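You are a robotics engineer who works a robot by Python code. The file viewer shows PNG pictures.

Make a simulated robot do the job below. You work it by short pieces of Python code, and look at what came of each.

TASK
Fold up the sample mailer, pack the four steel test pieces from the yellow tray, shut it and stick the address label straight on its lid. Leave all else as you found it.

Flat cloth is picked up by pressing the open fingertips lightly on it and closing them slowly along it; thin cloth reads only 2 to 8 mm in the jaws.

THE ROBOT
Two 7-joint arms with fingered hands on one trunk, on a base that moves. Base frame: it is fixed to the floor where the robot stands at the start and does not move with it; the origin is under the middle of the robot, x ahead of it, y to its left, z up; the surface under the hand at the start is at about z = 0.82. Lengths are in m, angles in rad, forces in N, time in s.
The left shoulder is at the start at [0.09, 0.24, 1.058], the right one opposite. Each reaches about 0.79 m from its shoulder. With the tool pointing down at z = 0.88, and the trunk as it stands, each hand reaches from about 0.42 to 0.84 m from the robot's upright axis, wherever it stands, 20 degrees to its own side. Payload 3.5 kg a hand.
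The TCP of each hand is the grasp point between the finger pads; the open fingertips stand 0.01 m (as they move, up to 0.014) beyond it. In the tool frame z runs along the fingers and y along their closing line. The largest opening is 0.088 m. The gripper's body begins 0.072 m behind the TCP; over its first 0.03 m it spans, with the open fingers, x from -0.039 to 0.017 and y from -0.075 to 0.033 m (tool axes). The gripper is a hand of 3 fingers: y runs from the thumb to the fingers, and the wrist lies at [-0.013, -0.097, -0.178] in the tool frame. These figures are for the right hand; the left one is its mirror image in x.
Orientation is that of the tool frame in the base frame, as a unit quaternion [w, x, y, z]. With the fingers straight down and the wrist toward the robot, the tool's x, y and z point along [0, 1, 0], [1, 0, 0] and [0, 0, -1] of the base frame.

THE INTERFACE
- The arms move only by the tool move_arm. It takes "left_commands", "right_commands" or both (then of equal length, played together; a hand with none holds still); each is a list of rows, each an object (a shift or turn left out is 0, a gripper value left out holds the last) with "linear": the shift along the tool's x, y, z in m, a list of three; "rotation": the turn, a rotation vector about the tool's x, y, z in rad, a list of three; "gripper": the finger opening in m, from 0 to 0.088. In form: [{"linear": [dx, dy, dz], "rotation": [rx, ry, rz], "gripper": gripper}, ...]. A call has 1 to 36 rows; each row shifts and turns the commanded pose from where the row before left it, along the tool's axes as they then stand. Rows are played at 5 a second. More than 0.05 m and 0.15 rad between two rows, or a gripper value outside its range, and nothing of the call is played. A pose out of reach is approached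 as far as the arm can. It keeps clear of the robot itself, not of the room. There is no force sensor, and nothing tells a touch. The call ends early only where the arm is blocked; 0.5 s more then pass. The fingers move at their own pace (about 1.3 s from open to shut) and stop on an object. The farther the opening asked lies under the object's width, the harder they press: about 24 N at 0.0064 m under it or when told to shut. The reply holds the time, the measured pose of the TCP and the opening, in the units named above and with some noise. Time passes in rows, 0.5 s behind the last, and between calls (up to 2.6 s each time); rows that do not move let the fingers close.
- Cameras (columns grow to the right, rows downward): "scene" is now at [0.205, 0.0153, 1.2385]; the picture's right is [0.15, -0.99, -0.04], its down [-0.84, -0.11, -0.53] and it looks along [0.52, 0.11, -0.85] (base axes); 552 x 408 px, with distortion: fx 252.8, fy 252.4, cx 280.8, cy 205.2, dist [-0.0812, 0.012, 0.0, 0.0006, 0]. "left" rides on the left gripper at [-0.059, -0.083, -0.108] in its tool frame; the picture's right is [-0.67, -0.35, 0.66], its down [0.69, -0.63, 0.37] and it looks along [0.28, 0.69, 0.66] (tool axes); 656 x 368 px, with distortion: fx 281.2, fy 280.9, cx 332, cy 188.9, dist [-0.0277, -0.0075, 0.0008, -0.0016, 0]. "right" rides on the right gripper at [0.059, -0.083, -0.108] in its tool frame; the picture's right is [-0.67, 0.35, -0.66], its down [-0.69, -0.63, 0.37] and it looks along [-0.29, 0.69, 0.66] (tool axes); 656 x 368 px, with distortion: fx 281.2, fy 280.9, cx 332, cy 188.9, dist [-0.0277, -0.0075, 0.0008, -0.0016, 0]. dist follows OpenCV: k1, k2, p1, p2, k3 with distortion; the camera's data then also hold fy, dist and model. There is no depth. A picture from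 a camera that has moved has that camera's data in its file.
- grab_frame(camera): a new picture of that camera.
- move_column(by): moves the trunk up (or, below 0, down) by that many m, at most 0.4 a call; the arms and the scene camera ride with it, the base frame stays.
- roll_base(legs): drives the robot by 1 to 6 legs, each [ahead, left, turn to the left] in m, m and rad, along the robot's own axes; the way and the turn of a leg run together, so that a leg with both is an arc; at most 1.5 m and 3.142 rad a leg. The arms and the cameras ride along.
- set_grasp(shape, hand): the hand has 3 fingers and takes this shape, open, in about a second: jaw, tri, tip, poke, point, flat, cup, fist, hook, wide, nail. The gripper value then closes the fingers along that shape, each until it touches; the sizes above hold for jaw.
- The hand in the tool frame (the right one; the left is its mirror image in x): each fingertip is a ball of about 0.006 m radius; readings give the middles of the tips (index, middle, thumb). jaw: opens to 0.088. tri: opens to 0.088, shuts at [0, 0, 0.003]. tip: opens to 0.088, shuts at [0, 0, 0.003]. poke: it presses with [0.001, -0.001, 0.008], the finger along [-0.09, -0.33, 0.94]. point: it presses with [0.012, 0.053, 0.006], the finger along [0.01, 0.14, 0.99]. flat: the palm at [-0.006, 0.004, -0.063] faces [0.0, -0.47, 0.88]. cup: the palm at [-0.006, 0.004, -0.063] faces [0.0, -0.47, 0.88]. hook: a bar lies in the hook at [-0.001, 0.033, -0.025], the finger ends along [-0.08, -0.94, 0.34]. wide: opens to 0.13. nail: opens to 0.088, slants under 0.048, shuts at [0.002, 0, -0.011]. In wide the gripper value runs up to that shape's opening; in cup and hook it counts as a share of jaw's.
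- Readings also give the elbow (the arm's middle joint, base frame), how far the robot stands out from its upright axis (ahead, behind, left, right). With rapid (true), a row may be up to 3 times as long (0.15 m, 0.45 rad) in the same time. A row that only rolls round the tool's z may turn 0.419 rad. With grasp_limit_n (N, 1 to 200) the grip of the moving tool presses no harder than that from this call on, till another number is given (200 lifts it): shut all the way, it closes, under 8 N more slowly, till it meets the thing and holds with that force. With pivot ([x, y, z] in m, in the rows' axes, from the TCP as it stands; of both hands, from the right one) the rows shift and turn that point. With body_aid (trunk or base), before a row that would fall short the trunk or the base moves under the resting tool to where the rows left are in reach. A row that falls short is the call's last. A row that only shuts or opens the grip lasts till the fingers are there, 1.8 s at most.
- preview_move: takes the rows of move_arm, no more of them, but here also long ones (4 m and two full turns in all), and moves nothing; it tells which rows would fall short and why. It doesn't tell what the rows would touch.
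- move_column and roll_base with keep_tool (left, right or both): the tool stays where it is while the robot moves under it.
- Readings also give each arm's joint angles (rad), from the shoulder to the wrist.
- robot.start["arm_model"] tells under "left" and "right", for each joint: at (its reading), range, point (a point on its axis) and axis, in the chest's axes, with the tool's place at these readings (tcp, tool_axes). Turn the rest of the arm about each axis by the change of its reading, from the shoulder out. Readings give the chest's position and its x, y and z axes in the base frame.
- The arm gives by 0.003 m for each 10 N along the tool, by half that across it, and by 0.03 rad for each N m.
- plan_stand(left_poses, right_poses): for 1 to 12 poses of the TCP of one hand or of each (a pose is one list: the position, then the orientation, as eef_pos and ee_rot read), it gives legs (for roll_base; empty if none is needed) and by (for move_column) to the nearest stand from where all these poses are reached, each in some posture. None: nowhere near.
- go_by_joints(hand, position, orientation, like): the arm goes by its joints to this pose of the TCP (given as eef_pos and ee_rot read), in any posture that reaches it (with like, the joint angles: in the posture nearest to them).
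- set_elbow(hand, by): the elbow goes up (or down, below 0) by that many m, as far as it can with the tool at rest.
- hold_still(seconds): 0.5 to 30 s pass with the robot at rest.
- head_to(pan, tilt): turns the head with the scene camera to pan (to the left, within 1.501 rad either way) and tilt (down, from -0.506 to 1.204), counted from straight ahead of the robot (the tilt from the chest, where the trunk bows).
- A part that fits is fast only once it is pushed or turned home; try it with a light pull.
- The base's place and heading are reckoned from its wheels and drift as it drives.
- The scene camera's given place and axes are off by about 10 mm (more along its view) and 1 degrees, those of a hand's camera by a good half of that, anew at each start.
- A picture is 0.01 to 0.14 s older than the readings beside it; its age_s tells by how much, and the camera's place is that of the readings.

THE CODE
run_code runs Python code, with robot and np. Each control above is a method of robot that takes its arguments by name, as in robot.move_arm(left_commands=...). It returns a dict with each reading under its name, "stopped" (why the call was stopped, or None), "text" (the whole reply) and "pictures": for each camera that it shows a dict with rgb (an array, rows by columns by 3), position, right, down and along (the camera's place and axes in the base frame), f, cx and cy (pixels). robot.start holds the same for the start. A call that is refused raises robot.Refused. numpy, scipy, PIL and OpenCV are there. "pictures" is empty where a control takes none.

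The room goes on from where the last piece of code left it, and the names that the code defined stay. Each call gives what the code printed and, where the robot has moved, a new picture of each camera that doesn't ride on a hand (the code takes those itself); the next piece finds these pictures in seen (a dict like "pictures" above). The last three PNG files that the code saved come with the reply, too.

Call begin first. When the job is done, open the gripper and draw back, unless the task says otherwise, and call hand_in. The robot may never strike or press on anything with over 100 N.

Request:
begin()

```text
The code runs in /workdir/runs/start0.
t: 0.0
left_eef_pos: [0.4368, 0.3532, 1.0897]
left_ee_rot: [0.001, 0.707, 0.707, 0.0]
left_gripper_width: 0.0876
left_shape: jaw
left_fingertips: [[-0.0048, 0.0496, 0.0018], [0.0089, 0.0505, 0.0035], [0.0009, -0.0498, 0.0006]]
left_joint angles: [0.433, 1.794, 0.471, 2.079, 2.244, -1.824, 1.278]
left_elbow: [0.1396, 0.5277, 1.1396]
right_eef_pos: [0.4008, -0.0536, 1.1105]
right_ee_rot: [0.0, 0.707, 0.707, 0.0]
right_gripper_width: 0.0873
right_shape: jaw
right_fingertips: [[0.0045, 0.0485, 0.0014], [-0.0095, 0.0493, 0.0027], [0.0001, -0.0496, 0.0012]]
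right_joint angles: [2.361, 1.044, -1.22, 2.164, -2.147, 2.037, -2.168]
right_elbow: [0.3125, -0.3522, 1.2662]
trunk travel left (down, up): [-0.15, 0.305]
robot x, y, heading: [0.0003, 0.001, 0.001]
stands out: [0.501, 0.234, 0.598, 0.412]
chest position: [0.0459, 0.0022, 1.0663]
chest axes: [[0.9696, -0.0003, -0.2448], [0.0, 1.0, -0.0011], [0.2448, 0.001, 0.9696]]
head pan, tilt: [0.152, 0.77]
at 0 s; pictures: scene
```

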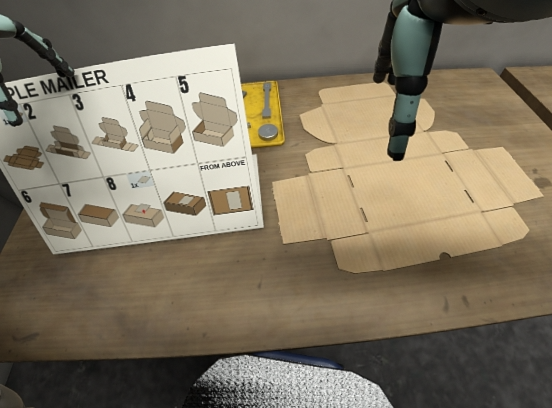

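```python
import pprint, cv2
from PIL import Image
s=robot.start
for k,v in s.items():
    if k not in('pictures','text'): print(k, v)
print(s['pictures'].keys())
for c in ['scene','left','right']:
    r=robot.grab_frame(camera=c)
    p=r['pictures'][c]
    print({k:v for k,v in p.items() if k!='rgb'})
    im=Image.fromarray(p['rgb']); im=im.resize((im.width*2,im.height*2),Image.LANCZOS); im.save(c+'.png')
```

```text
stopped None
t 0.0
left_eef_pos [0.4368, 0.3532, 1.0897]
left_ee_rot [0.001, 0.707, 0.707, 0.0]
left_gripper_width 0.0876
left_shape jaw
left_fingertips [[-0.0048, 0.0496, 0.0018], [0.0089, 0.0505, 0.0035], [0.0009, -0.0498, 0.0006]]
left_joint angles [0.433, 1.794, 0.471, 2.079, 2.244, -1.824, 1.278]
left_elbow [0.1396, 0.5277, 1.1396]
right_eef_pos [0.4008, -0.0536, 1.1105]
right_ee_rot [0.0, 0.707, 0.707, 0.0]
right_gripper_width 0.0873
right_shape jaw
right_fingertips [[0.0045, 0.0485, 0.0014], [-0.0095, 0.0493, 0.0027], [0.0001, -0.0496, 0.0012]]
right_joint angles [2.361, 1.044, -1.22, 2.164, -2.147, 2.037, -2.168]
right_elbow [0.3125, -0.3522, 1.2662]
trunk travel left (down, up) [-0.15, 0.305]
robot x, y, heading [0.0003, 0.001, 0.001]
stands out [0.501, 0.234, 0.598, 0.412]
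chest position [0.0459, 0.0022, 1.0663]
chest axes [[0.9696, -0.0003, -0.2448], [0.0, 1.0, -0.0011], [0.2448, 0.001, 0.9696]]
head pan, tilt [0.152, 0.77]
arm_model {'left': {'at': [0.43267, 1.7942, 0.47176, 2.07781, 2.24519, -1.82474, 1.27828], 'range': [[-1.15192, 2.96706], [-0.40143, 2.56563], [-2.56563, 2.56563], [0.03491, 2.51327], [-2.86234, 2.86234], [-2.86234, 2.86234], [-3.00197, 3.00197]], 'point': [[0.0364, 0.1719, 0.0008], [0.0447, 0.2387, 0.0026], [0.0475, 0.3266, 0.0233], [0.0719, 0.5259, 0.0937], [0.1292, 0.4885, 0.1609], [0.231, 0.3628, 0.2687], [0.274, 0.3629, 0.2344]], 'axis': [[0.0012, -0.955, -0.2965], [0.9066, -0.1241, 0.4033], [-0.0311, -0.9728, -0.2294], [0.7869, 0.1177, -0.6058], [-0.5237, 0.6467, -0.5546], [-0.9082, -0.2499, -0.3357], [-0.7811, -0.0015, 0.6244]], 'slides': [False, False, False, False, False, False, False], 'tcp': [0.369, 0.3504, 0.1205], 'tool_axes': [[-0.0008, 1.0, 0.0014], [0.9687, 0.0004, 0.2481], [0.2481, 0.0016, -0.9687]]}, 'right': {'at': [2.3623, 1.04353, -1.21946, 2.16456, -2.14763, 2.03732, -2.16683], 'range': [[-1.15192, 2.96706], [-0.40143, 2.56563], [-2.56563, 2.56563], [0.03491, 2.51327], [-2.86234, 2.86234], [-2.86234, 2.86234], [-3.00197, 3.00197]], 'point': [[0.0365, -0.1741, 0.0004], [0.0504, -0.2315, 0.033], [0.0969, -0.276, 0.0963], [0.2113, -0.3548, 0.2575], [0.2157, -0.2618, 0.2807], [0.1919, -0.0689, 0.2786], [0.2348, -0.0688, 0.2441]], 'axis': [[-0.0007, -0.9556, 0.2945], [0.7136, -0.2068, -0.6694], [0.5152, -0.4925, 0.7014], [-0.8333, -0.0967, 0.5442], [-0.1223, 0.9924, -0.011], [-0.059, 0.4871, -0.8714], [0.7799, 0.0015, -0.626]], 'slides': [False, False, False, False, False, False, False], 'tcp': [0.3295, -0.0559, 0.1301], 'tool_axes': [[-0.001, 1.0, 0.0012], [0.9692, 0.0006, 0.2461], [0.2461, 0.0014, -0.9692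]]}}
dict_keys(['scene', 'right', 'left'])
{'position': array([0.205 , 0.0153, 1.2385]), 'right': array([ 0.1462, -0.9886, -0.0359]), 'down': array([-0.8427, -0.1054, -0.5279]), 'along': array([ 0.5181,  0.1074, -0.8485]), 'f': 252.8, 'cx': 280.8, 'cy': 205.2, 'fy': 252.4, 'dist': array([-0.0812,  0.012 ,  0.    ,  0.0006,  0.    ]), 'model': 'radial', 'age_s': 0.028}
{'position': array([0.3538, 0.2934, 1.1988]), 'right': array([-0.3476, -0.6708, -0.6551]), 'down': array([-0.6301,  0.6846, -0.3666]), 'along': array([ 0.6944,  0.2853, -0.6607]), 'f': 281.2, 'cx': 332.0, 'cy': 188.9, 'fy': 280.9, 'dist': array([-0.0277, -0.0075,  0.0008, -0.0016,  0.    ]), 'model': 'radial', 'age_s': 0.053}
{'position': array([0.3179, 0.0047, 1.217 ]), 'right': array([ 0.3493, -0.669 ,  0.6561]), 'down': array([-0.6297, -0.6861, -0.3642]), 'along': array([ 0.6939, -0.2859, -0.6609]), 'f': 281.2, 'cx': 332.0, 'cy': 188.9, 'fy': 280.9, 'dist': array([-0.0277, -0.0075,  0.0008, -0.0016,  0.    ]), 'model': 'radial', 'age_s': 0.049}
at 0 s; pictures: scene.png, left.png, right.png
```

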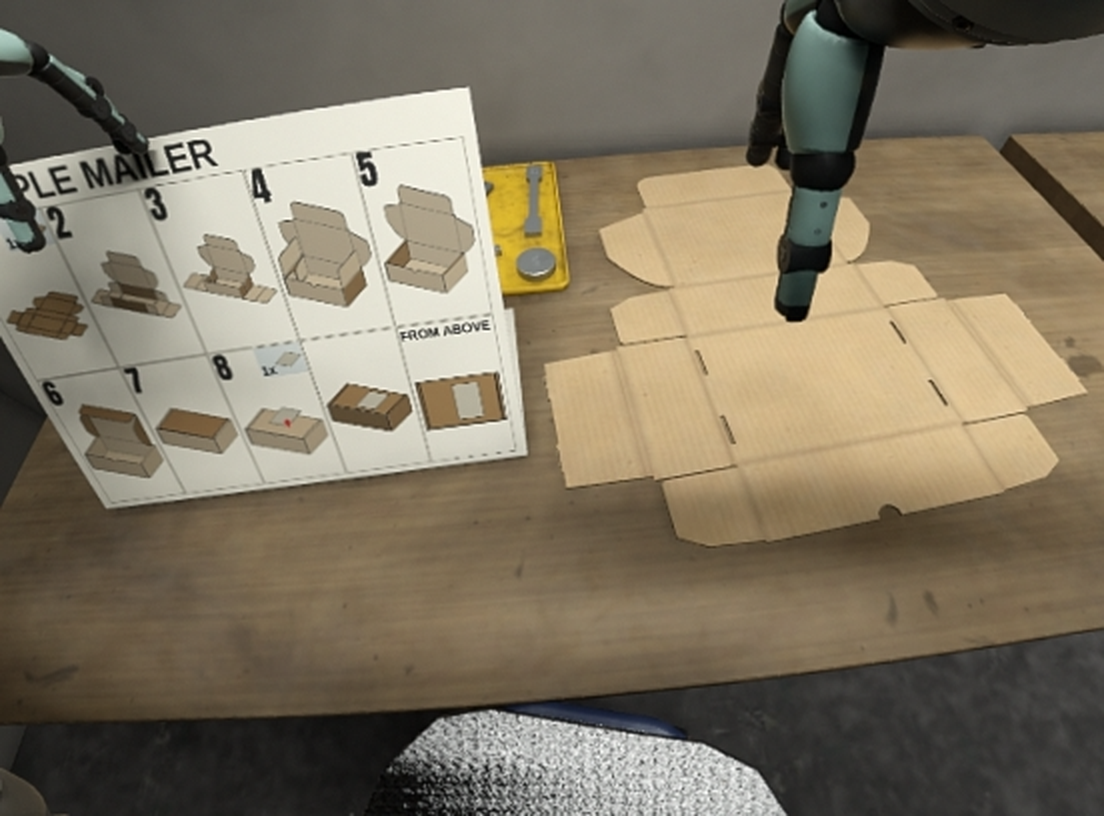

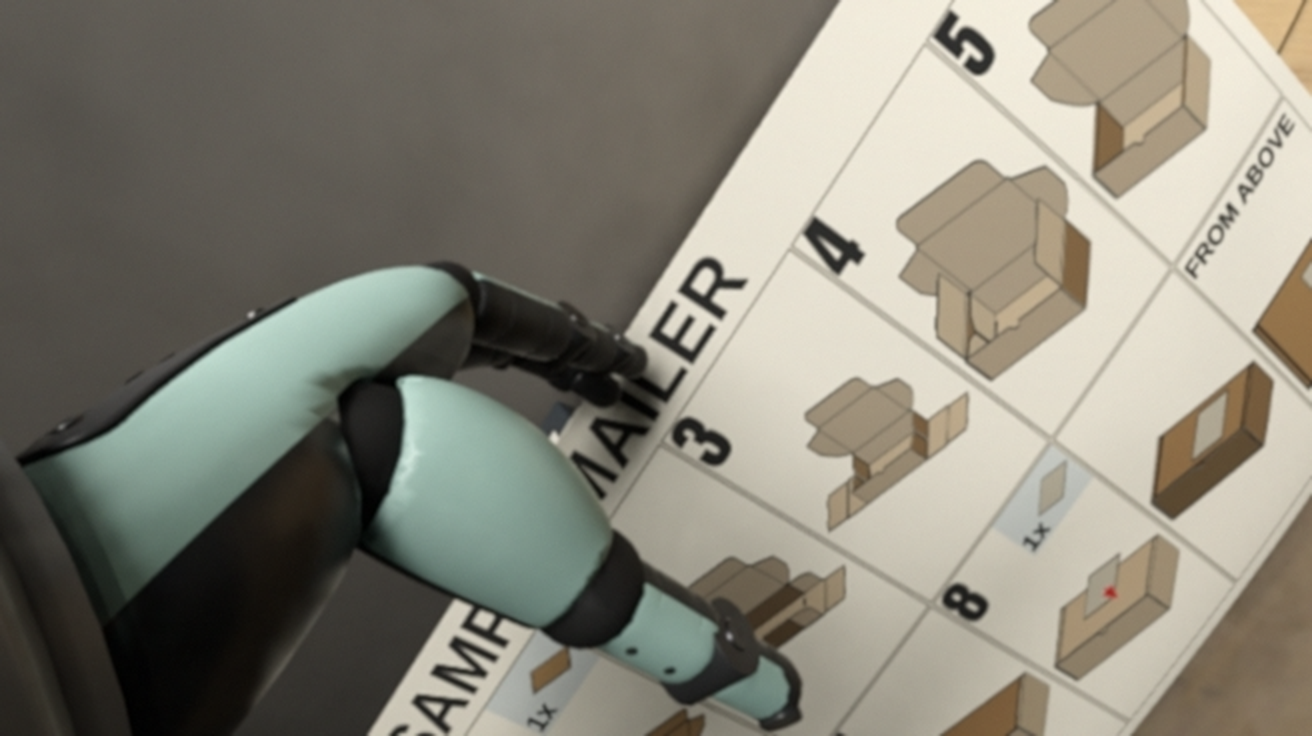

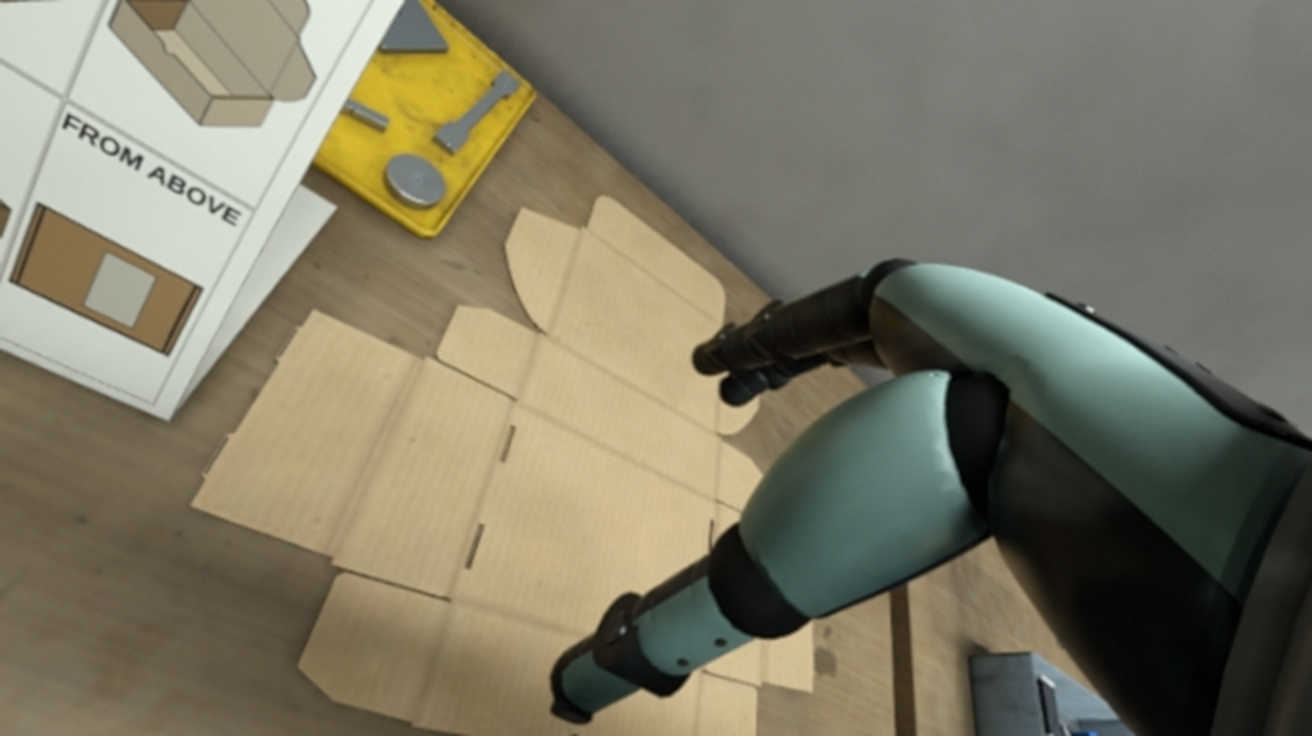

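```python
import os
from scipy.spatial.transform import Rotation as Rot
np.set_printoptions(precision=4, suppress=True, linewidth=160)
def q2R(q): return Rot.from_quat([q[1],q[2],q[3],q[0]]).as_matrix()
def R2q(R):
    q=Rot.from_matrix(R).as_quat(); return [float(q[3]),float(q[0]),float(q[1]),float(q[2])]
def Kof(p): return np.array([[p['f'],0,p['cx']],[0,p['fy'],p['cy']],[0,0,1.]])
def Rof(p): return np.stack([p['right'],p['down'],p['along']],1)
def ray(p,uv):
    uv=np.array(uv,float).reshape(-1,1,2)
    n=cv2.undistortPoints(uv,Kof(p),np.array(p['dist'],float)).reshape(-1,2)
    d=np.c_[n,np.ones(len(n))]@Rof(p).T
    return d/np.linalg.norm(d,axis=1,keepdims=True)
def onz(p,uv,z=0.82):
    d=ray(p,uv); o=np.array(p['position'])
    return o+d*((z-o[2])/d[:,2:3])
def proj(p,X):
    X=np.array(X,float).reshape(-1,3)
    c=(X-p['position'])@Rof(p)
    uv,_=cv2.projectPoints(c,np.zeros(3),np.zeros(3),Kof(p),np.array(p['dist'],float))
    return uv.reshape(-1,2)
def grab(c):
    global last
    r=robot.grab_frame(camera=c); last=r
    return r['pictures'][c]
def save(p,name,s=2,crop=None):
    im=Image.fromarray(p['rgb'] if isinstance(p,dict) else p)
    if crop: im=im.crop(crop)
    im=im.resize((int(im.width*s),int(im.height*s)),Image.LANCZOS); im.save(name)
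pics={}
for i,(pan,tilt) in enumerate([(0.7,0.7),(-0.7,0.7),(-0.2,0.85)]):
    r=robot.head_to(pan=pan,tilt=tilt)
    p=grab('scene'); pics['s%d'%i]=p; save(p,'s%d.png'%i)
print(r['text'])
```

```text
t: 4.6
left_eef_pos: [0.4366, 0.3528, 1.09]
left_ee_rot: [0.002, 0.707, 0.707, -0.001]
left_gripper_width: 0.0876
left_shape: jaw
left_fingertips: [[-0.0048, 0.0496, 0.0018], [0.0089, 0.0505, 0.0035], [0.0009, -0.0498, 0.0006]]
left_joint angles: [0.433, 1.796, 0.471, 2.077, 2.248, -1.824, 1.278]
left_elbow: [0.1396, 0.5277, 1.1396]
right_eef_pos: [0.4012, -0.0537, 1.1102]
right_ee_rot: [0.0, 0.707, 0.707, -0.001]
right_gripper_width: 0.0873
right_shape: jaw
right_fingertips: [[0.0045, 0.0485, 0.0014], [-0.0095, 0.0493, 0.0027], [0.0001, -0.0496, 0.0012]]
right_joint angles: [2.361, 1.044, -1.22, 2.164, -2.149, 2.037, -2.168]
right_elbow: [0.3155, -0.3527, 1.263]
trunk travel left (down, up): [-0.15, 0.305]
robot x, y, heading: [0.0003, 0.001, 0.001]
stands out: [0.501, 0.234, 0.598, 0.412]
chest position: [0.0459, 0.0022, 1.0663]
chest axes: [[0.9696, -0.0003, -0.2448], [0.0, 1.0, -0.001], [0.2448, 0.001, 0.9696]]
head pan, tilt: [-0.199, 0.852]
at 5 s; pictures: scene, s0.png, s1.png, s2.png
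```

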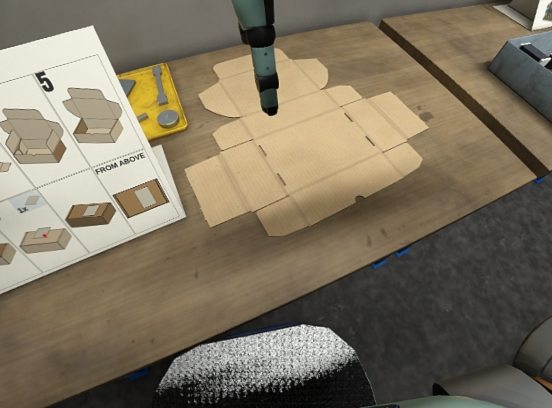

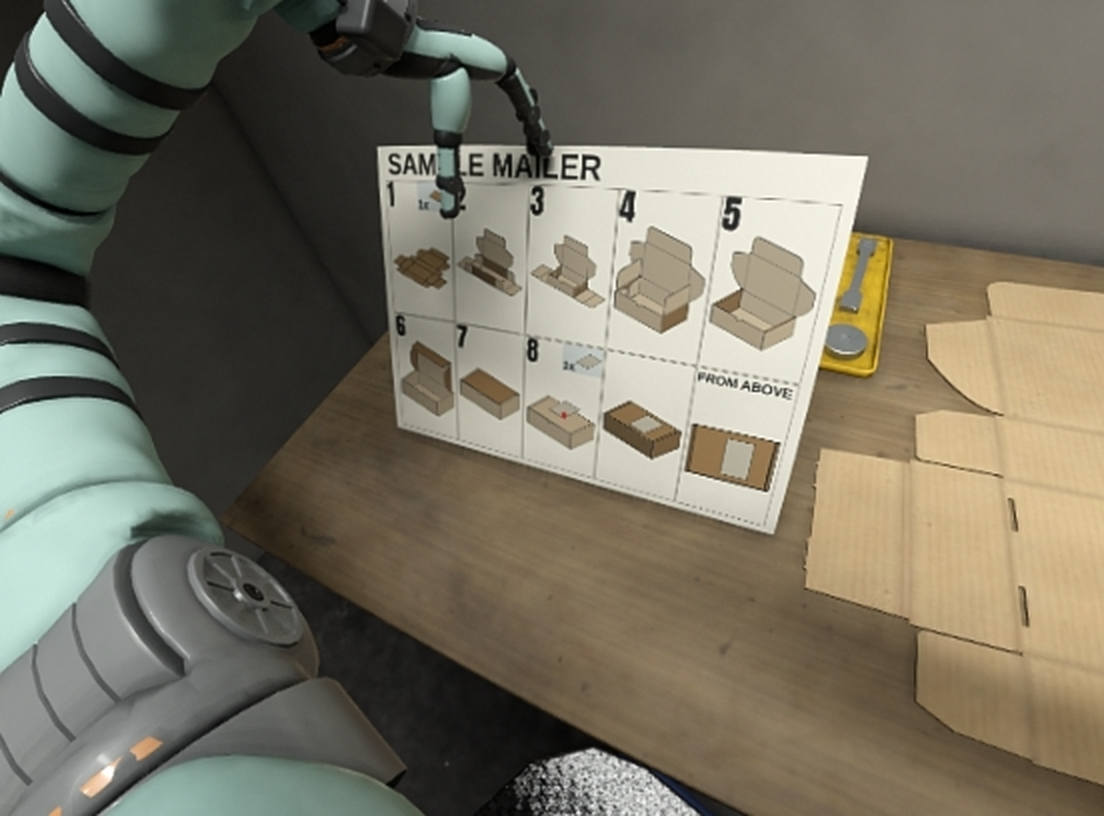

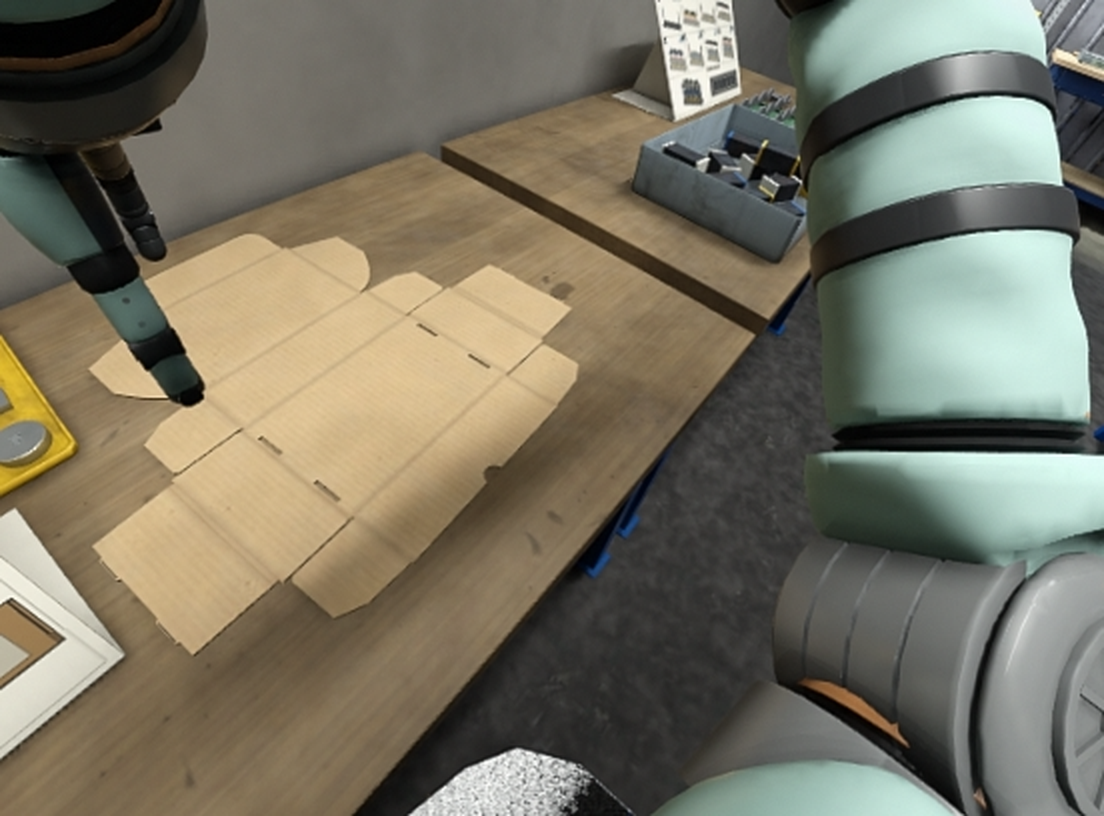

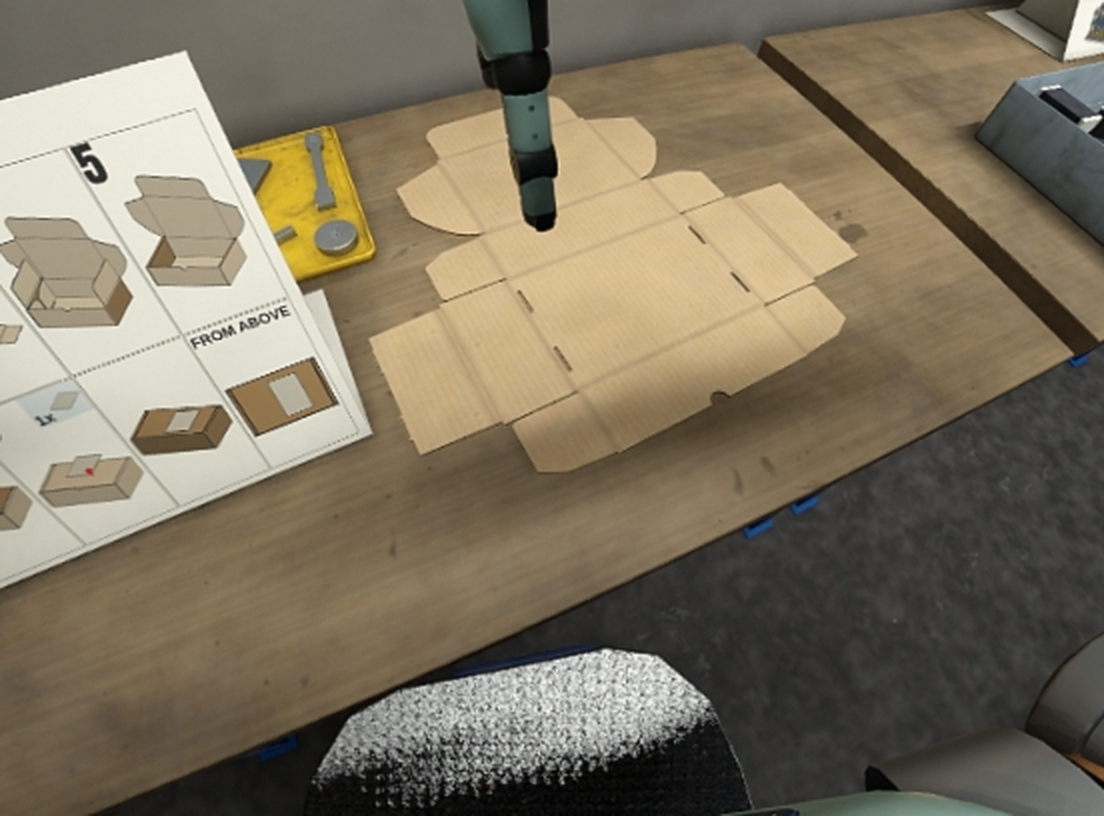

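```python
def ortho(p,x0,x1,y0,y1,z=0.822,res=0.001,grid=0.05):
    xs=np.arange(x1,x0,-res); ys=np.arange(y1,y0,-res)
    X,Y=np.meshgrid(xs,ys,indexing='ij')
    P=np.stack([X,Y,np.full_like(X,z)],-1).reshape(-1,3)
    c=(P-p['position'])@Rof(p)
    n=c[:,:2]/np.maximum(c[:,2:3],1e-3)
    r2=(n**2).sum(1); k=p['dist']
    f=1+k[0]*r2+k[1]*r2**2
    xd=n[:,0]*f+2*k[2]*n[:,0]*n[:,1]+k[3]*(r2+2*n[:,0]**2)
    yd=n[:,1]*f+k[2]*(r2+2*n[:,1]**2)+2*k[3]*n[:,0]*n[:,1]
    u=xd*p['f']+p['cx']; v=yd*p['fy']+p['cy']
    bad=(c[:,2]<0.01)|(r2>3)
    u[bad]=-10
    im=cv2.remap(p['rgb'],u.reshape(X.shape).astype(np.float32),v.reshape(X.shape).astype(np.float32),cv2.INTER_CUBIC)
    im=np.ascontiguousarray(im)
    if grid:
        ov=im.copy()
        for x in np.arange(np.ceil(x0/grid)*grid,x1,grid):
            r=int(round((x1-x)/res)); cv2.line(ov,(0,r),(im.shape[1],r),(0,255,255),1)
        for y in np.arange(np.ceil(y0/grid)*grid,y1,grid):
            c_=int(round((y1-y)/res)); cv2.line(ov,(c_,0),(c_,im.shape[0]),(0,255,255),1)
        im=cv2.addWeighted(im,0.8,ov,0.2,0)
        for x in np.arange(np.ceil(x0/grid)*grid,x1,grid):
            r=int(round((x1-x)/res)); cv2.putText(im,'%.2f'%x,(0,r-2),0,0.4,(255,0,0),1)
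        for y in np.arange(np.ceil(y0/grid)*grid,y1,grid):
            c_=int(round((y1-y)/res)); cv2.putText(im,'%.2f'%y,(c_+1,12),0,0.4,(255,0,0),1)
    return im
Image.fromarray(ortho(pics['s2'],0.2,0.9,-0.55,0.35,res=0.0008)).save('o1.png')
Image.fromarray(ortho(pics['s0'],0.2,0.9,-0.1,0.8,res=0.0008)).save('o2.png')
Image.fromarray(ortho(robot.start['pictures']['right'],0.2,0.9,-0.55,0.35,res=0.0008)).save('o3.png')
```

```text
at 5 s; pictures: o1.png, o2.png, o3.png
```

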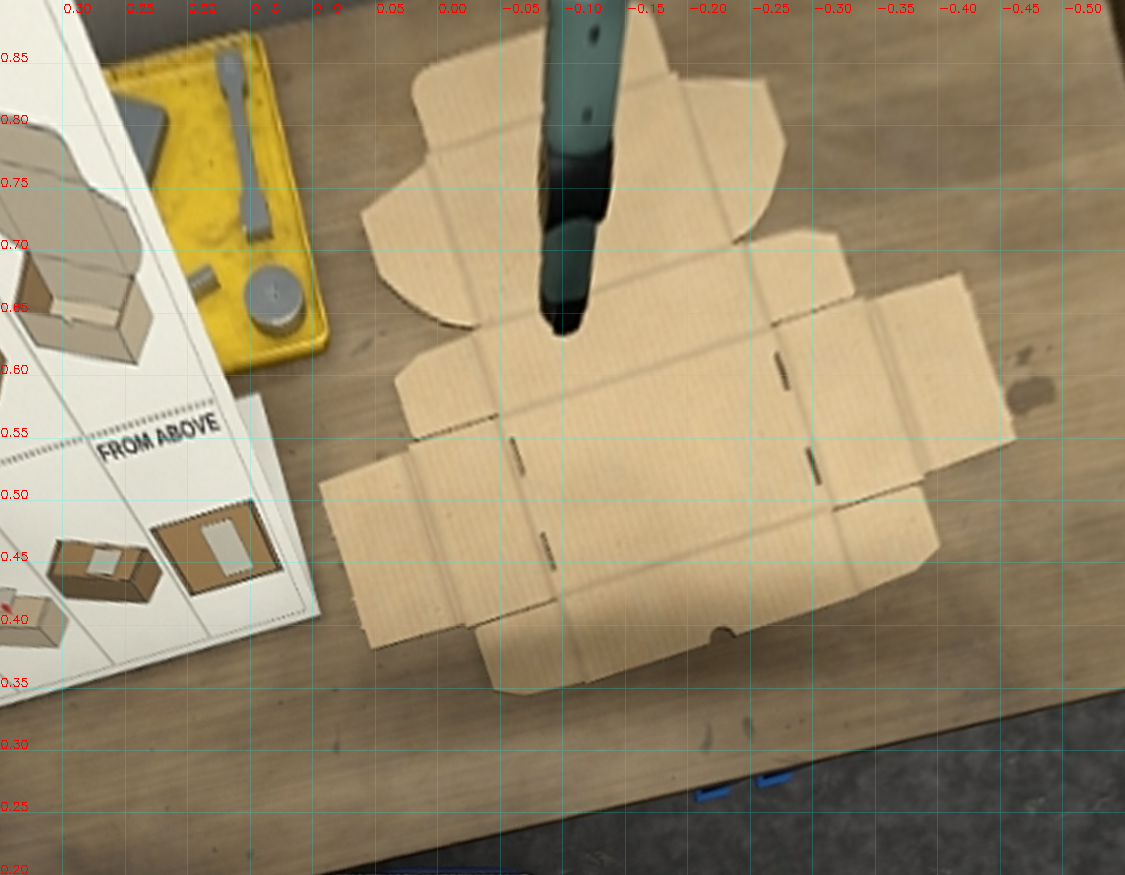

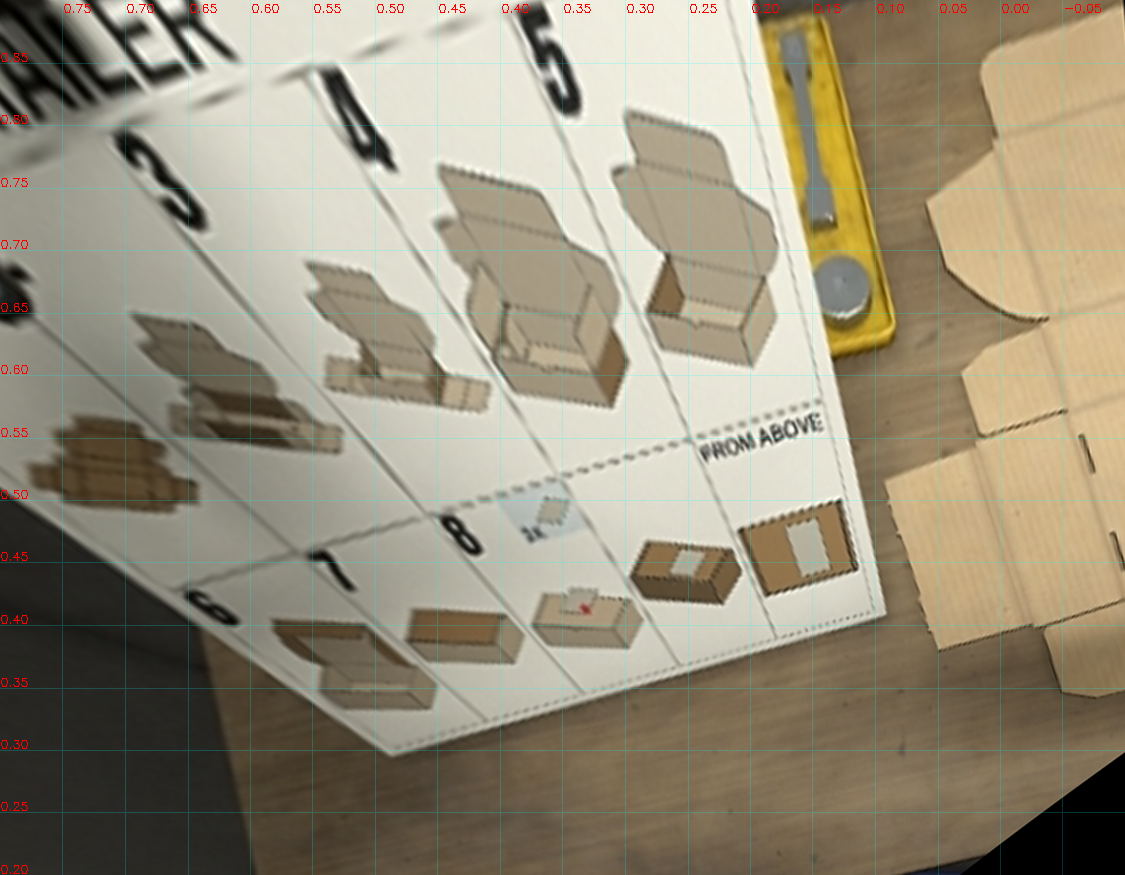

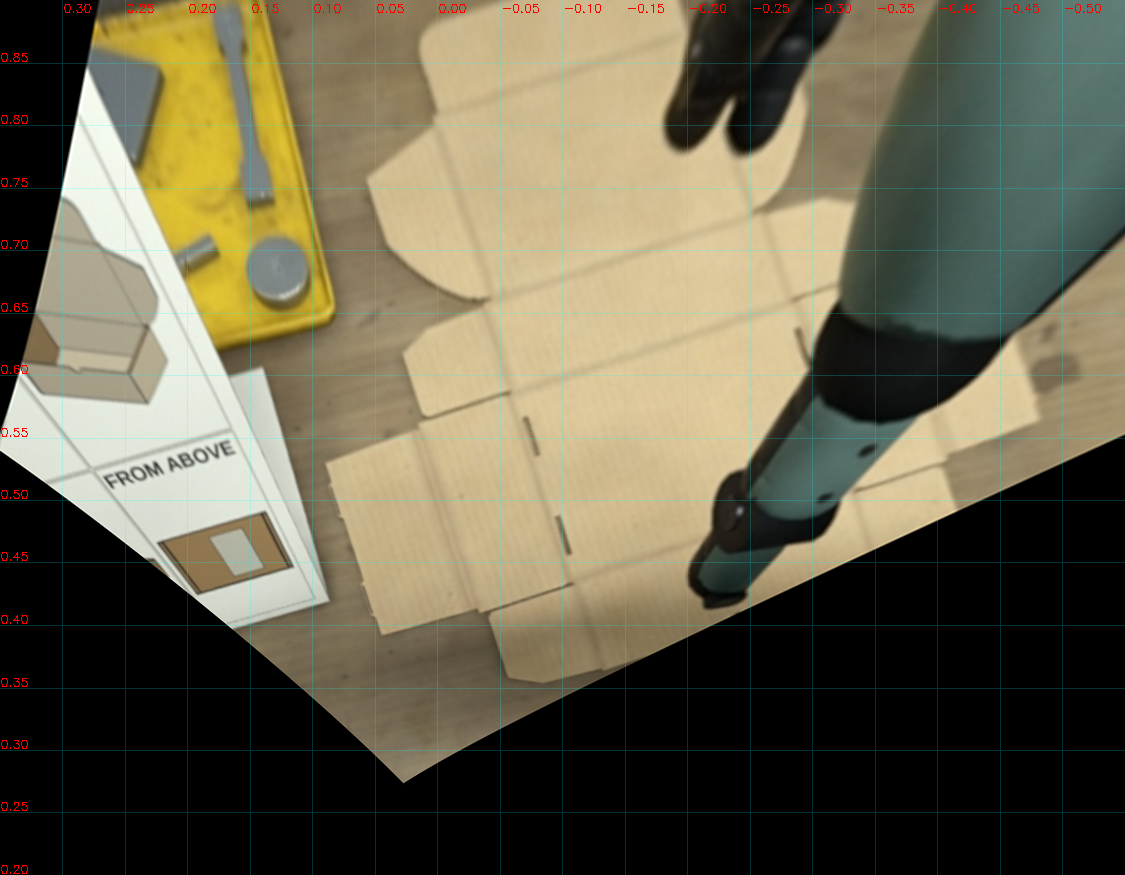

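```python
def tri(obs):
    A=np.zeros((3,3)); b=np.zeros(3); rs=[]
    for p,uv in obs:
        d=ray(p,uv)[0]; o=np.array(p['position']); M=np.eye(3)-np.outer(d,d); A+=M; b+=M@o; rs.append((M,o))
    X=np.linalg.solve(A,b)
    return X,[round(float(np.linalg.norm(M@(X-o))),4) for M,o in rs]
p=pics['s0']
BL=onz(p,[398/2,427/2]); BR=onz(p,[773/2,533/2]); print(BL,BR,np.linalg.norm(BL-BR))
# top corners: assume rectangle
from scipy.optimize import least_squares
u=(BR-BL)[0]; u/=np.linalg.norm(u); n=np.cross([0,0,1],u)
def res(a):
    v=a[0]*n+np.array([0,0,a[1]])
    return np.r_[proj(p,BL+v)[0]-np.array([378,147])/2, proj(p,BR+v)[0]-np.array([868,156])/2]
s_=least_squares(res,[0.05,0.25]); print(s_.x,s_.fun,n)
v=s_.x[0]*n+np.array([0,0,s_.x[1]]); print(BL+v,BR+v)
```

```text
[[0.2953 0.4869 0.82  ]] [[0.4106 0.091  0.82  ]] 0.4123038860550912
[0.1482 0.2582] [ 0.2149 -1.7412  1.0848  1.461 ] [ 0.9601  0.2797 -0.    ]
[[0.4376 0.5283 1.0782]] [[0.5529 0.1325 1.0782]]
at 5 s; pictures: none, as the robot has not moved
```

```python
def pose(h):
    return np.array(last[h+'_eef_pos']), q2R(last[h+'_ee_rot'])
def upd(r):
    global last
    last=r
    if r['stopped']: print('STOPPED:',r['stopped'])
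    return r
r=upd(robot.move_column(by=0.25)); print(r['text'])
r=upd(robot.head_to(pan=0.5,tilt=0.75))
for c in ['scene','left','right']:
    pics['a'+c]=grab(c); save(pics['a'+c],c+'.png')
```

```text
t: 8.2
left_eef_pos: [0.4368, 0.3536, 1.3395]
left_ee_rot: [0.001, 0.707, 0.707, 0.0]
left_gripper_width: 0.0876
left_shape: jaw
left_fingertips: [[-0.0048, 0.0496, 0.0018], [0.0089, 0.0505, 0.0035], [0.0009, -0.0498, 0.0006]]
left_joint angles: [-0.166, 2.36, 0.316, 1.845, 2.307, -0.983, 0.761]
left_elbow: [0.0636, 0.4491, 1.538]
right_eef_pos: [0.4016, -0.0538, 1.3588]
right_ee_rot: [-0.003, 0.708, 0.706, -0.002]
right_gripper_width: 0.0874
right_shape: jaw
right_fingertips: [[0.0045, 0.0485, 0.0014], [-0.0095, 0.0493, 0.0027], [0.0001, -0.0496, 0.0012]]
right_joint angles: [2.182, 0.977, -1.473, 1.986, -2.046, 1.698, -2.168]
right_elbow: [0.2344, -0.347, 1.5425]
trunk travel left (down, up): [-0.4, 0.055]
robot x, y, heading: [0.0003, 0.001, 0.001]
stands out: [0.501, 0.23, 0.525, 0.407]
chest position: [-0.0247, 0.0008, 1.3239]
chest axes: [[0.9999, 0.0, -0.0116], [0.0, 1.0, -0.0009], [0.0116, 0.0009, 0.9999]]
head pan, tilt: [-0.199, 0.852]
at 10 s; pictures: scene, scene.png, left.png, right.png
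```

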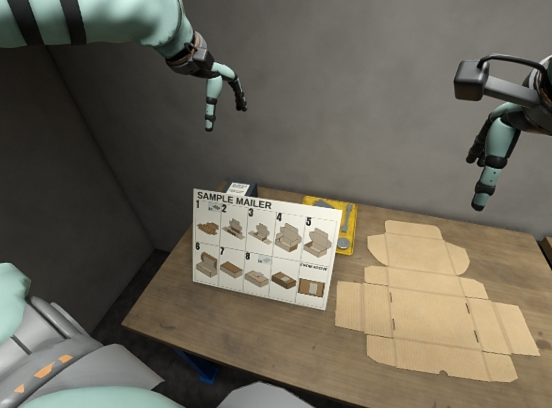

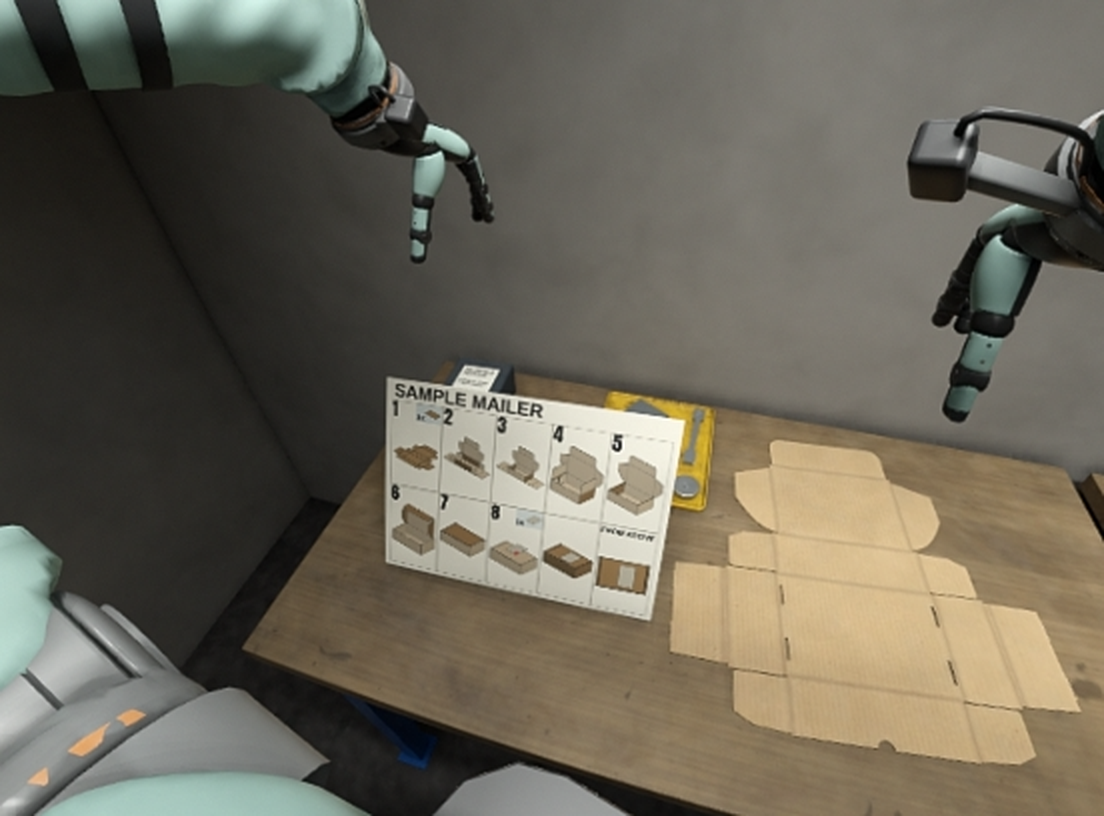

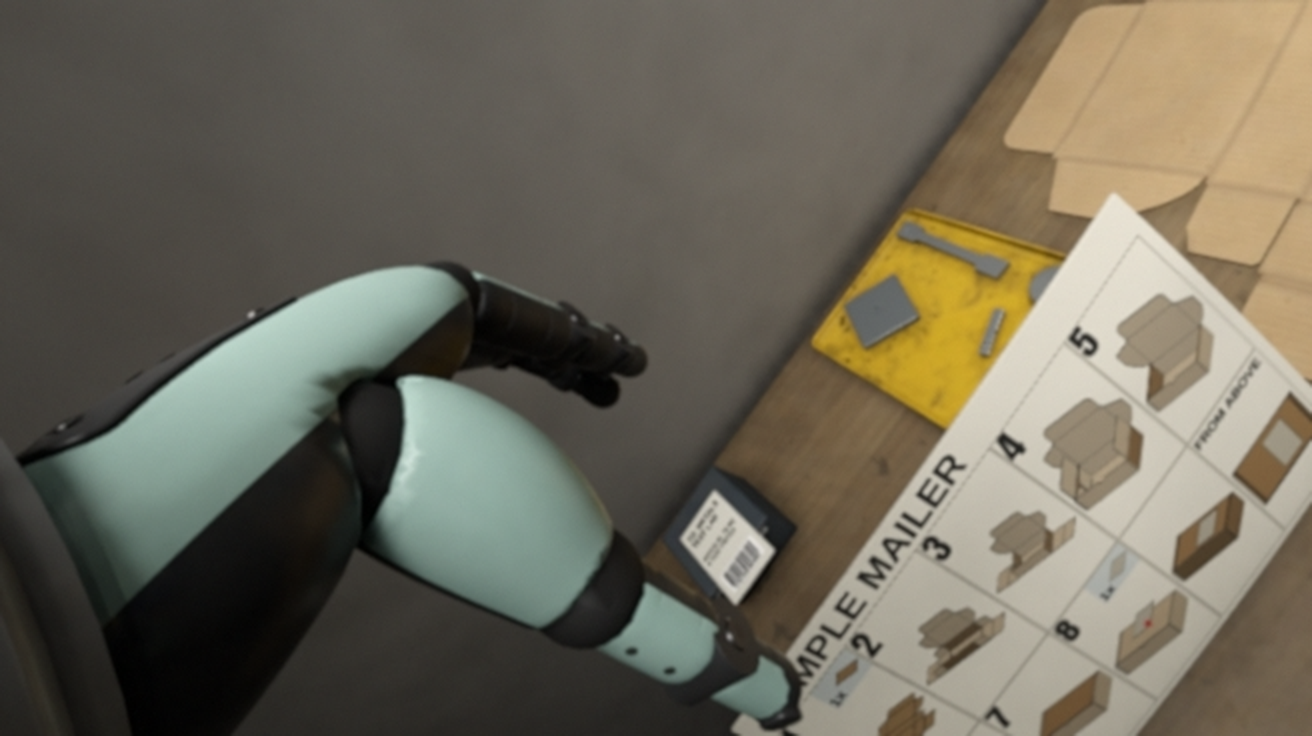

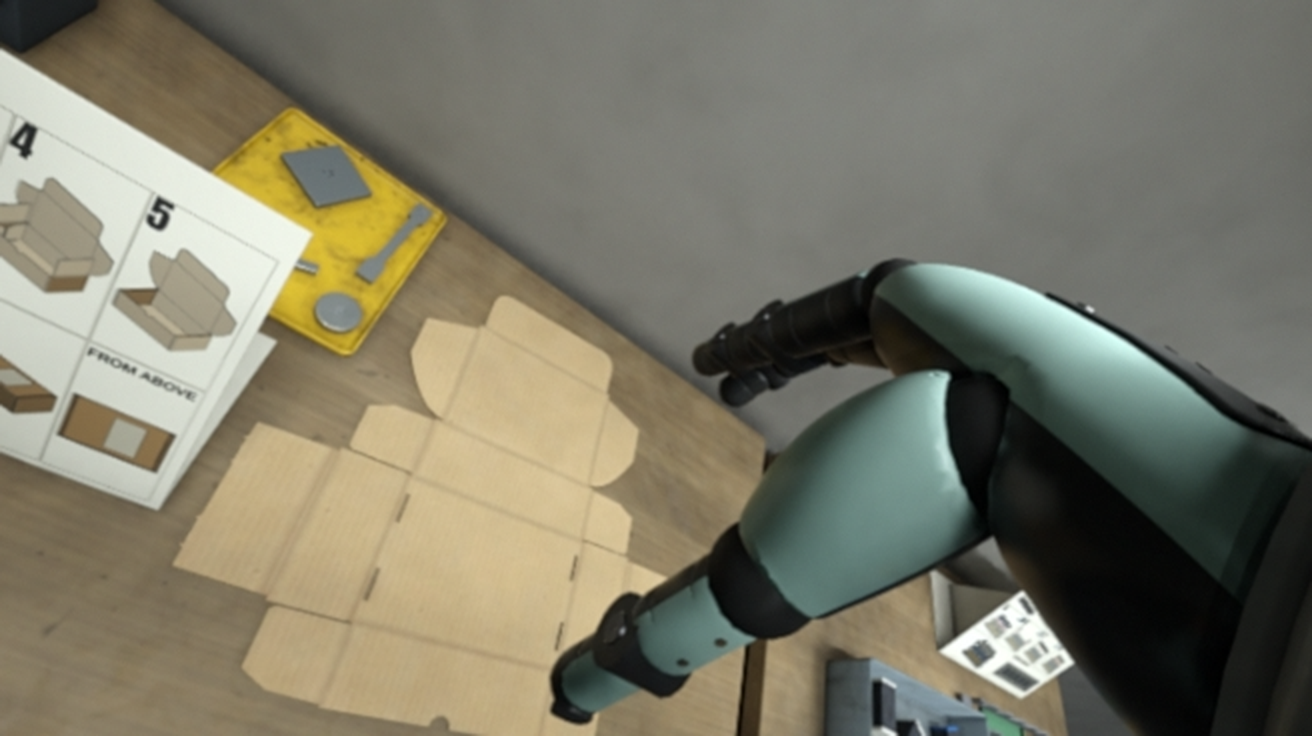

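```python
from scipy.spatial.transform import Slerp
cmd={}
def sync(hs=('left','right')):
    for h in hs: cmd[h]=pose(h)
sync()
def rv(v): return Rot.from_rotvec(np.array(v,float)).as_matrix()
def rx(d): return rv([np.radians(d),0,0])
def ry(d): return rv([0,np.radians(d),0])
def rz(d): return rv([0,0,np.radians(d)])
R0=np.array([[0,1,0],[1,0,0],[0,0,-1.]]).T
def interp(a,b,t):
    w=Rot.from_matrix(a[1].T@b[1]).as_rotvec()
    return (a[0]+(b[0]-a[0])*t, a[1]@rv(w*t))
def nsteps(a,b,ls,as_):
    return max(1,int(np.ceil(max(np.linalg.norm(b[0]-a[0])/ls, Rot.from_matrix(a[1].T@b[1]).magnitude()/as_)-1e-6)))
def mkrows(paths,ls=0.03,as_=0.12):
    # paths: {hand:[(pos,R[,grip]),...]} equal length
    hs=list(paths); cur={h:cmd[h] for h in hs}; rows={h:[] for h in hs}; ps={h:[] for h in hs}
    for i in range(len(paths[hs[0]])):
        tg={}
        for h in hs:
            w=paths[h][i]
            tg[h]=(cur[h][0] if w[0] is None else np.array(w[0],float), cur[h][1] if w[1] is None else np.array(w[1],float))
        n=max(nsteps(cur[h],tg[h],ls,as_) for h in hs)
        for h in hs:
            prev=cur[h]; w=paths[h][i]
            for k in range(1,n+1):
                q=interp(cur[h],tg[h],k/n)
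                row={'linear':(prev[1].T@(q[0]-prev[0])).tolist(),'rotation':Rot.from_matrix(prev[1].T@q[1]).as_rotvec().tolist()}
                if len(w)>2 and w[2] is not None: row['gripper']=float(w[2])
                rows[h].append(row); ps[h].append(q); prev=q
            cur[h]=tg[h]
    return rows,ps
def err(h):
    p,R=pose(h); return p-cmd[h][0], np.degrees(Rot.from_matrix(R@cmd[h][1].T).as_rotvec())
def mv(left=None,right=None,ls=0.03,as_=0.12,quiet=False,**kw):
    paths={h:(w if isinstance(w,list) else [w]) for h,w in (('left',left),('right',right)) if w is not None}
    rows,ps=mkrows(paths,ls,as_); hs=list(paths); N=len(rows[hs[0]])
    for s in range(0,N,36):
        r=upd(robot.move_arm(**{h+'_commands':rows[h][s:s+36] for h in hs},**kw))
        for h in hs: cmd[h]=ps[h][min(s+36,N)-1]
        if r['stopped']:
            print(r['text'][:600])
            for h in hs: print(h,'err',*err(h))
            sync(hs); return False
    if not quiet:
        for h in hs:
            e=err(h); print(h,'at',pose(h)[0],'err mm',np.round(e[0]*1000,1),'deg',np.round(e[1],1),'grip',last[h+'_gripper_width'])
    return True
def pv(left=None,right=None,ls=0.2,as_=0.5):
    paths={h:(w if isinstance(w,list) else [w]) for h,w in (('left',left),('right',right)) if w is not None}
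    rows,ps=mkrows(paths,ls,as_)
    r=robot.preview_move(**{h+'_commands':rows[h] for h in paths})
    return r
def camext(h):
    p=pics['a'+h]; 
    return p
CE={}
for h in ('left','right'):
    p=grab(h); P,R=pose(h); CE[h]=(R.T@(p['position']-P), R.T@Rof(p)); print(h,CE[h])
def lookpose(h,campos,target,up):
    a=np.array(target,float)-campos; a/=np.linalg.norm(a)
    r_=np.cross(a,up); r_/=np.linalg.norm(r_); d=np.cross(a,r_)
    Rc=np.stack([r_,d,a],1); R=Rc@CE[h][1].T
    U,_,Vt=np.linalg.svd(R); R=U@Vt
    return (np.array(campos)-R@CE[h][0],R)
r=pv(left=(np.array([0.40,0.3,1.2]),R0)); print({k:v for k,v in r.items() if k!='pictures'})
```

```text
Traceback (most recent call last):
  File "code6", line 6, in <module>
    sync()
    ~~~~^^
  File "code6", line 5, in sync
    for h in hs: cmd[h]=pose(h)
                        ~~~~^^^
  File "code5", line 3, in pose
    return np.array(last[h+'_eef_pos']), q2R(last[h+'_ee_rot'])
                    ~~~~^^^^^^^^^^^^^^
KeyError: 'left_eef_pos'
at 10 s; pictures: none, as the robot has not moved
```

```python
print(last.keys(), last['text'])
r=robot.hold_still(seconds=0.5); print(r.keys())
```

```text
dict_keys(['stopped', 'text', 'taken', 'pictures']) taken
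dict_keys(['stopped', 'text', 't', 'left_eef_pos', 'left_ee_rot', 'left_gripper_width', 'left_shape', 'left_fingertips', 'left_joint angles', 'left_elbow', 'right_eef_pos', 'right_ee_rot', 'right_gripper_width', 'right_shape', 'right_fingertips', 'right_joint angles', 'right_elbow', 'trunk travel left (down, up)', 'robot x, y, heading', 'stands out', 'chest position', 'chest axes', 'head pan, tilt', 'pictures'])
at 10 s; pictures: scene
```

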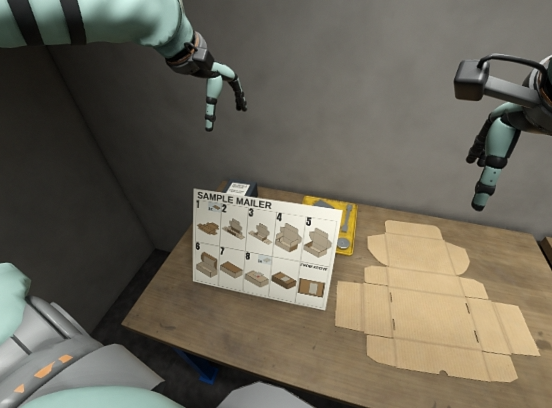

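```python
last=r
def grab(c):
    p=dict(robot.grab_frame(camera=c)['pictures'][c]); p['cam']=c; p['state']={k:v for k,v in last.items() if k not in('pictures','text')}
    return p
from scipy.spatial.transform import Slerp
cmd={}
def sync(hs=('left','right')):
    for h in hs: cmd[h]=pose(h)
sync()
def rv(v): return Rot.from_rotvec(np.array(v,float)).as_matrix()
def rx(d): return rv([np.radians(d),0,0])
def ry(d): return rv([0,np.radians(d),0])
def rz(d): return rv([0,0,np.radians(d)])
R0=np.array([[0,1,0],[1,0,0],[0,0,-1.]]).T
def interp(a,b,t):
    w=Rot.from_matrix(a[1].T@b[1]).as_rotvec()
    return (a[0]+(b[0]-a[0])*t, a[1]@rv(w*t))
def nsteps(a,b,ls,as_):
    return max(1,int(np.ceil(max(np.linalg.norm(b[0]-a[0])/ls, Rot.from_matrix(a[1].T@b[1]).magnitude()/as_)-1e-6)))
def mkrows(paths,ls=0.03,as_=0.12):
    hs=list(paths); cur={h:cmd[h] for h in hs}; rows={h:[] for h in hs}; ps={h:[] for h in hs}
    for i in range(len(paths[hs[0]])):
        tg={}
        for h in hs:
            w=paths[h][i]
            tg[h]=(cur[h][0] if w[0] is None else np.array(w[0],float), cur[h][1] if w[1] is None else np.array(w[1],float))
        n=max(nsteps(cur[h],tg[h],ls,as_) for h in hs)
        for h in hs:
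            prev=cur[h]; w=paths[h][i]
            for k in range(1,n+1):
                q=interp(cur[h],tg[h],k/n)
                row={'linear':(prev[1].T@(q[0]-prev[0])).tolist(),'rotation':Rot.from_matrix(prev[1].T@q[1]).as_rotvec().tolist()}
                if len(w)>2 and w[2] is not None: row['gripper']=float(w[2])
                rows[h].append(row); ps[h].append(q); prev=q
            cur[h]=tg[h]
    return rows,ps
def err(h):
    p,R=pose(h); return p-cmd[h][0], np.degrees(Rot.from_matrix(R@cmd[h][1].T).as_rotvec())
def mv(left=None,right=None,ls=0.03,as_=0.12,quiet=False,**kw):
    paths={h:(w if isinstance(w,list) else [w]) for h,w in (('left',left),('right',right)) if w is not None}
    rows,ps=mkrows(paths,ls,as_); hs=list(paths); N=len(rows[hs[0]])
    for s in range(0,N,36):
        r=upd(robot.move_arm(**{h+'_commands':rows[h][s:s+36] for h in hs},**kw))
        for h in hs: cmd[h]=ps[h][min(s+36,N)-1]
        if r['stopped']:
            print(r['text'][:600])
            for h in hs: print(h,'err',*err(h))
            sync(hs); return False
    if not quiet:
        for h in hs:
            e=err(h); print(h,'at',pose(h)[0],'err mm',np.round(e[0]*1000,1),'deg',np.round(e[1],1),'grip',last[h+'_gripper_width'])
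    return True
def pv(left=None,right=None,ls=0.2,as_=0.5):
    paths={h:(w if isinstance(w,list) else [w]) for h,w in (('left',left),('right',right)) if w is not None}
    rows,ps=mkrows(paths,ls,as_)
    r=robot.preview_move(**{h+'_commands':rows[h] for h in paths})
    return r
CE={}
for h in ('left','right'):
    p=grab(h); P,R=pose(h); CE[h]=(R.T@(p['position']-P), R.T@Rof(p)); print(h,CE[h])
def lookpose(h,campos,target,up):
    campos=np.array(campos,float)
    a=np.array(target,float)-campos; a/=np.linalg.norm(a)
    r_=np.cross(a,up); r_/=np.linalg.norm(r_); d=np.cross(a,r_)
    Rc=np.stack([r_,d,a],1); R=Rc@CE[h][1].T
    U,_,Vt=np.linalg.svd(R); R=U@Vt
    return (campos-R@CE[h][0],R)
r=pv(left=(np.array([0.40,0.3,1.2]),R0)); print({k:v for k,v in r.items() if k!='pictures'})
r=pv(left=(np.array([0.9,0.3,0.9]),R0)); print({k:v for k,v in r.items() if k!='pictures'})
```

```text
left (array([-0.0608, -0.0829, -0.1091]), array([[-0.6692,  0.6855,  0.2867],
       [-0.3493, -0.6307,  0.6929],
       [ 0.6558,  0.3636,  0.6616]]))
right (array([ 0.0585, -0.0847, -0.107 ]), array([[-0.6716, -0.684 , -0.285 ],
       [ 0.3468, -0.6299,  0.6949],
       [-0.6548,  0.3679,  0.6603]]))
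{'stopped': None, 'text': 'every row is in reach\nleft fingertips at the last pose, as now bent (base frame): [[0.447, 0.293, 1.199], [0.448, 0.307, 1.198], [0.348, 0.298, 1.201]]', 'every row is in reach': '', 'left fingertips at the last pose, as now bent (base frame)': [[0.447, 0.293, 1.199], [0.448, 0.307, 1.198], [0.348, 0.298, 1.201]]}
{'stopped': None, 'text': 'left hand would fall short: row 2, 3, 4 (row 2: joint 1, 2 at its end (1 is at the shoulder); short by 0.146 m and 0.0 rad; no clear posture reaches the last pose from here; it does with the base 0.2 m ahead and 0.0 to the left and the trunk moved by -0.3; with body_aid the robot looks for a place from which the rows are in reach)\nleft fingertips at the last pose, as now bent (base frame): [[0.946, 0.293, 0.899], [0.947, 0.307, 0.898], [0.847, 0.298, 0.9]]', 'left hand would fall short': 'row 2, 3, 4 (row 2: joint 1, 2 at its end (1 is at the shoulder); short by 0.146 m and 0.0 rad; no clear posture reaches the last pose from here; it does with the base 0.2 m ahead and 0.0 to the left and the trunk moved by -0.3; with body_aid the robot looks for a place from which the rows are in reach)', 'left fingertips at the last pose, as now bent (base frame)': [[0.946, 0.293, 0.899], [0.947, 0.307, 0.898], [0.847, 0.298, 0.9]]}
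at 10 s; pictures: scene
```

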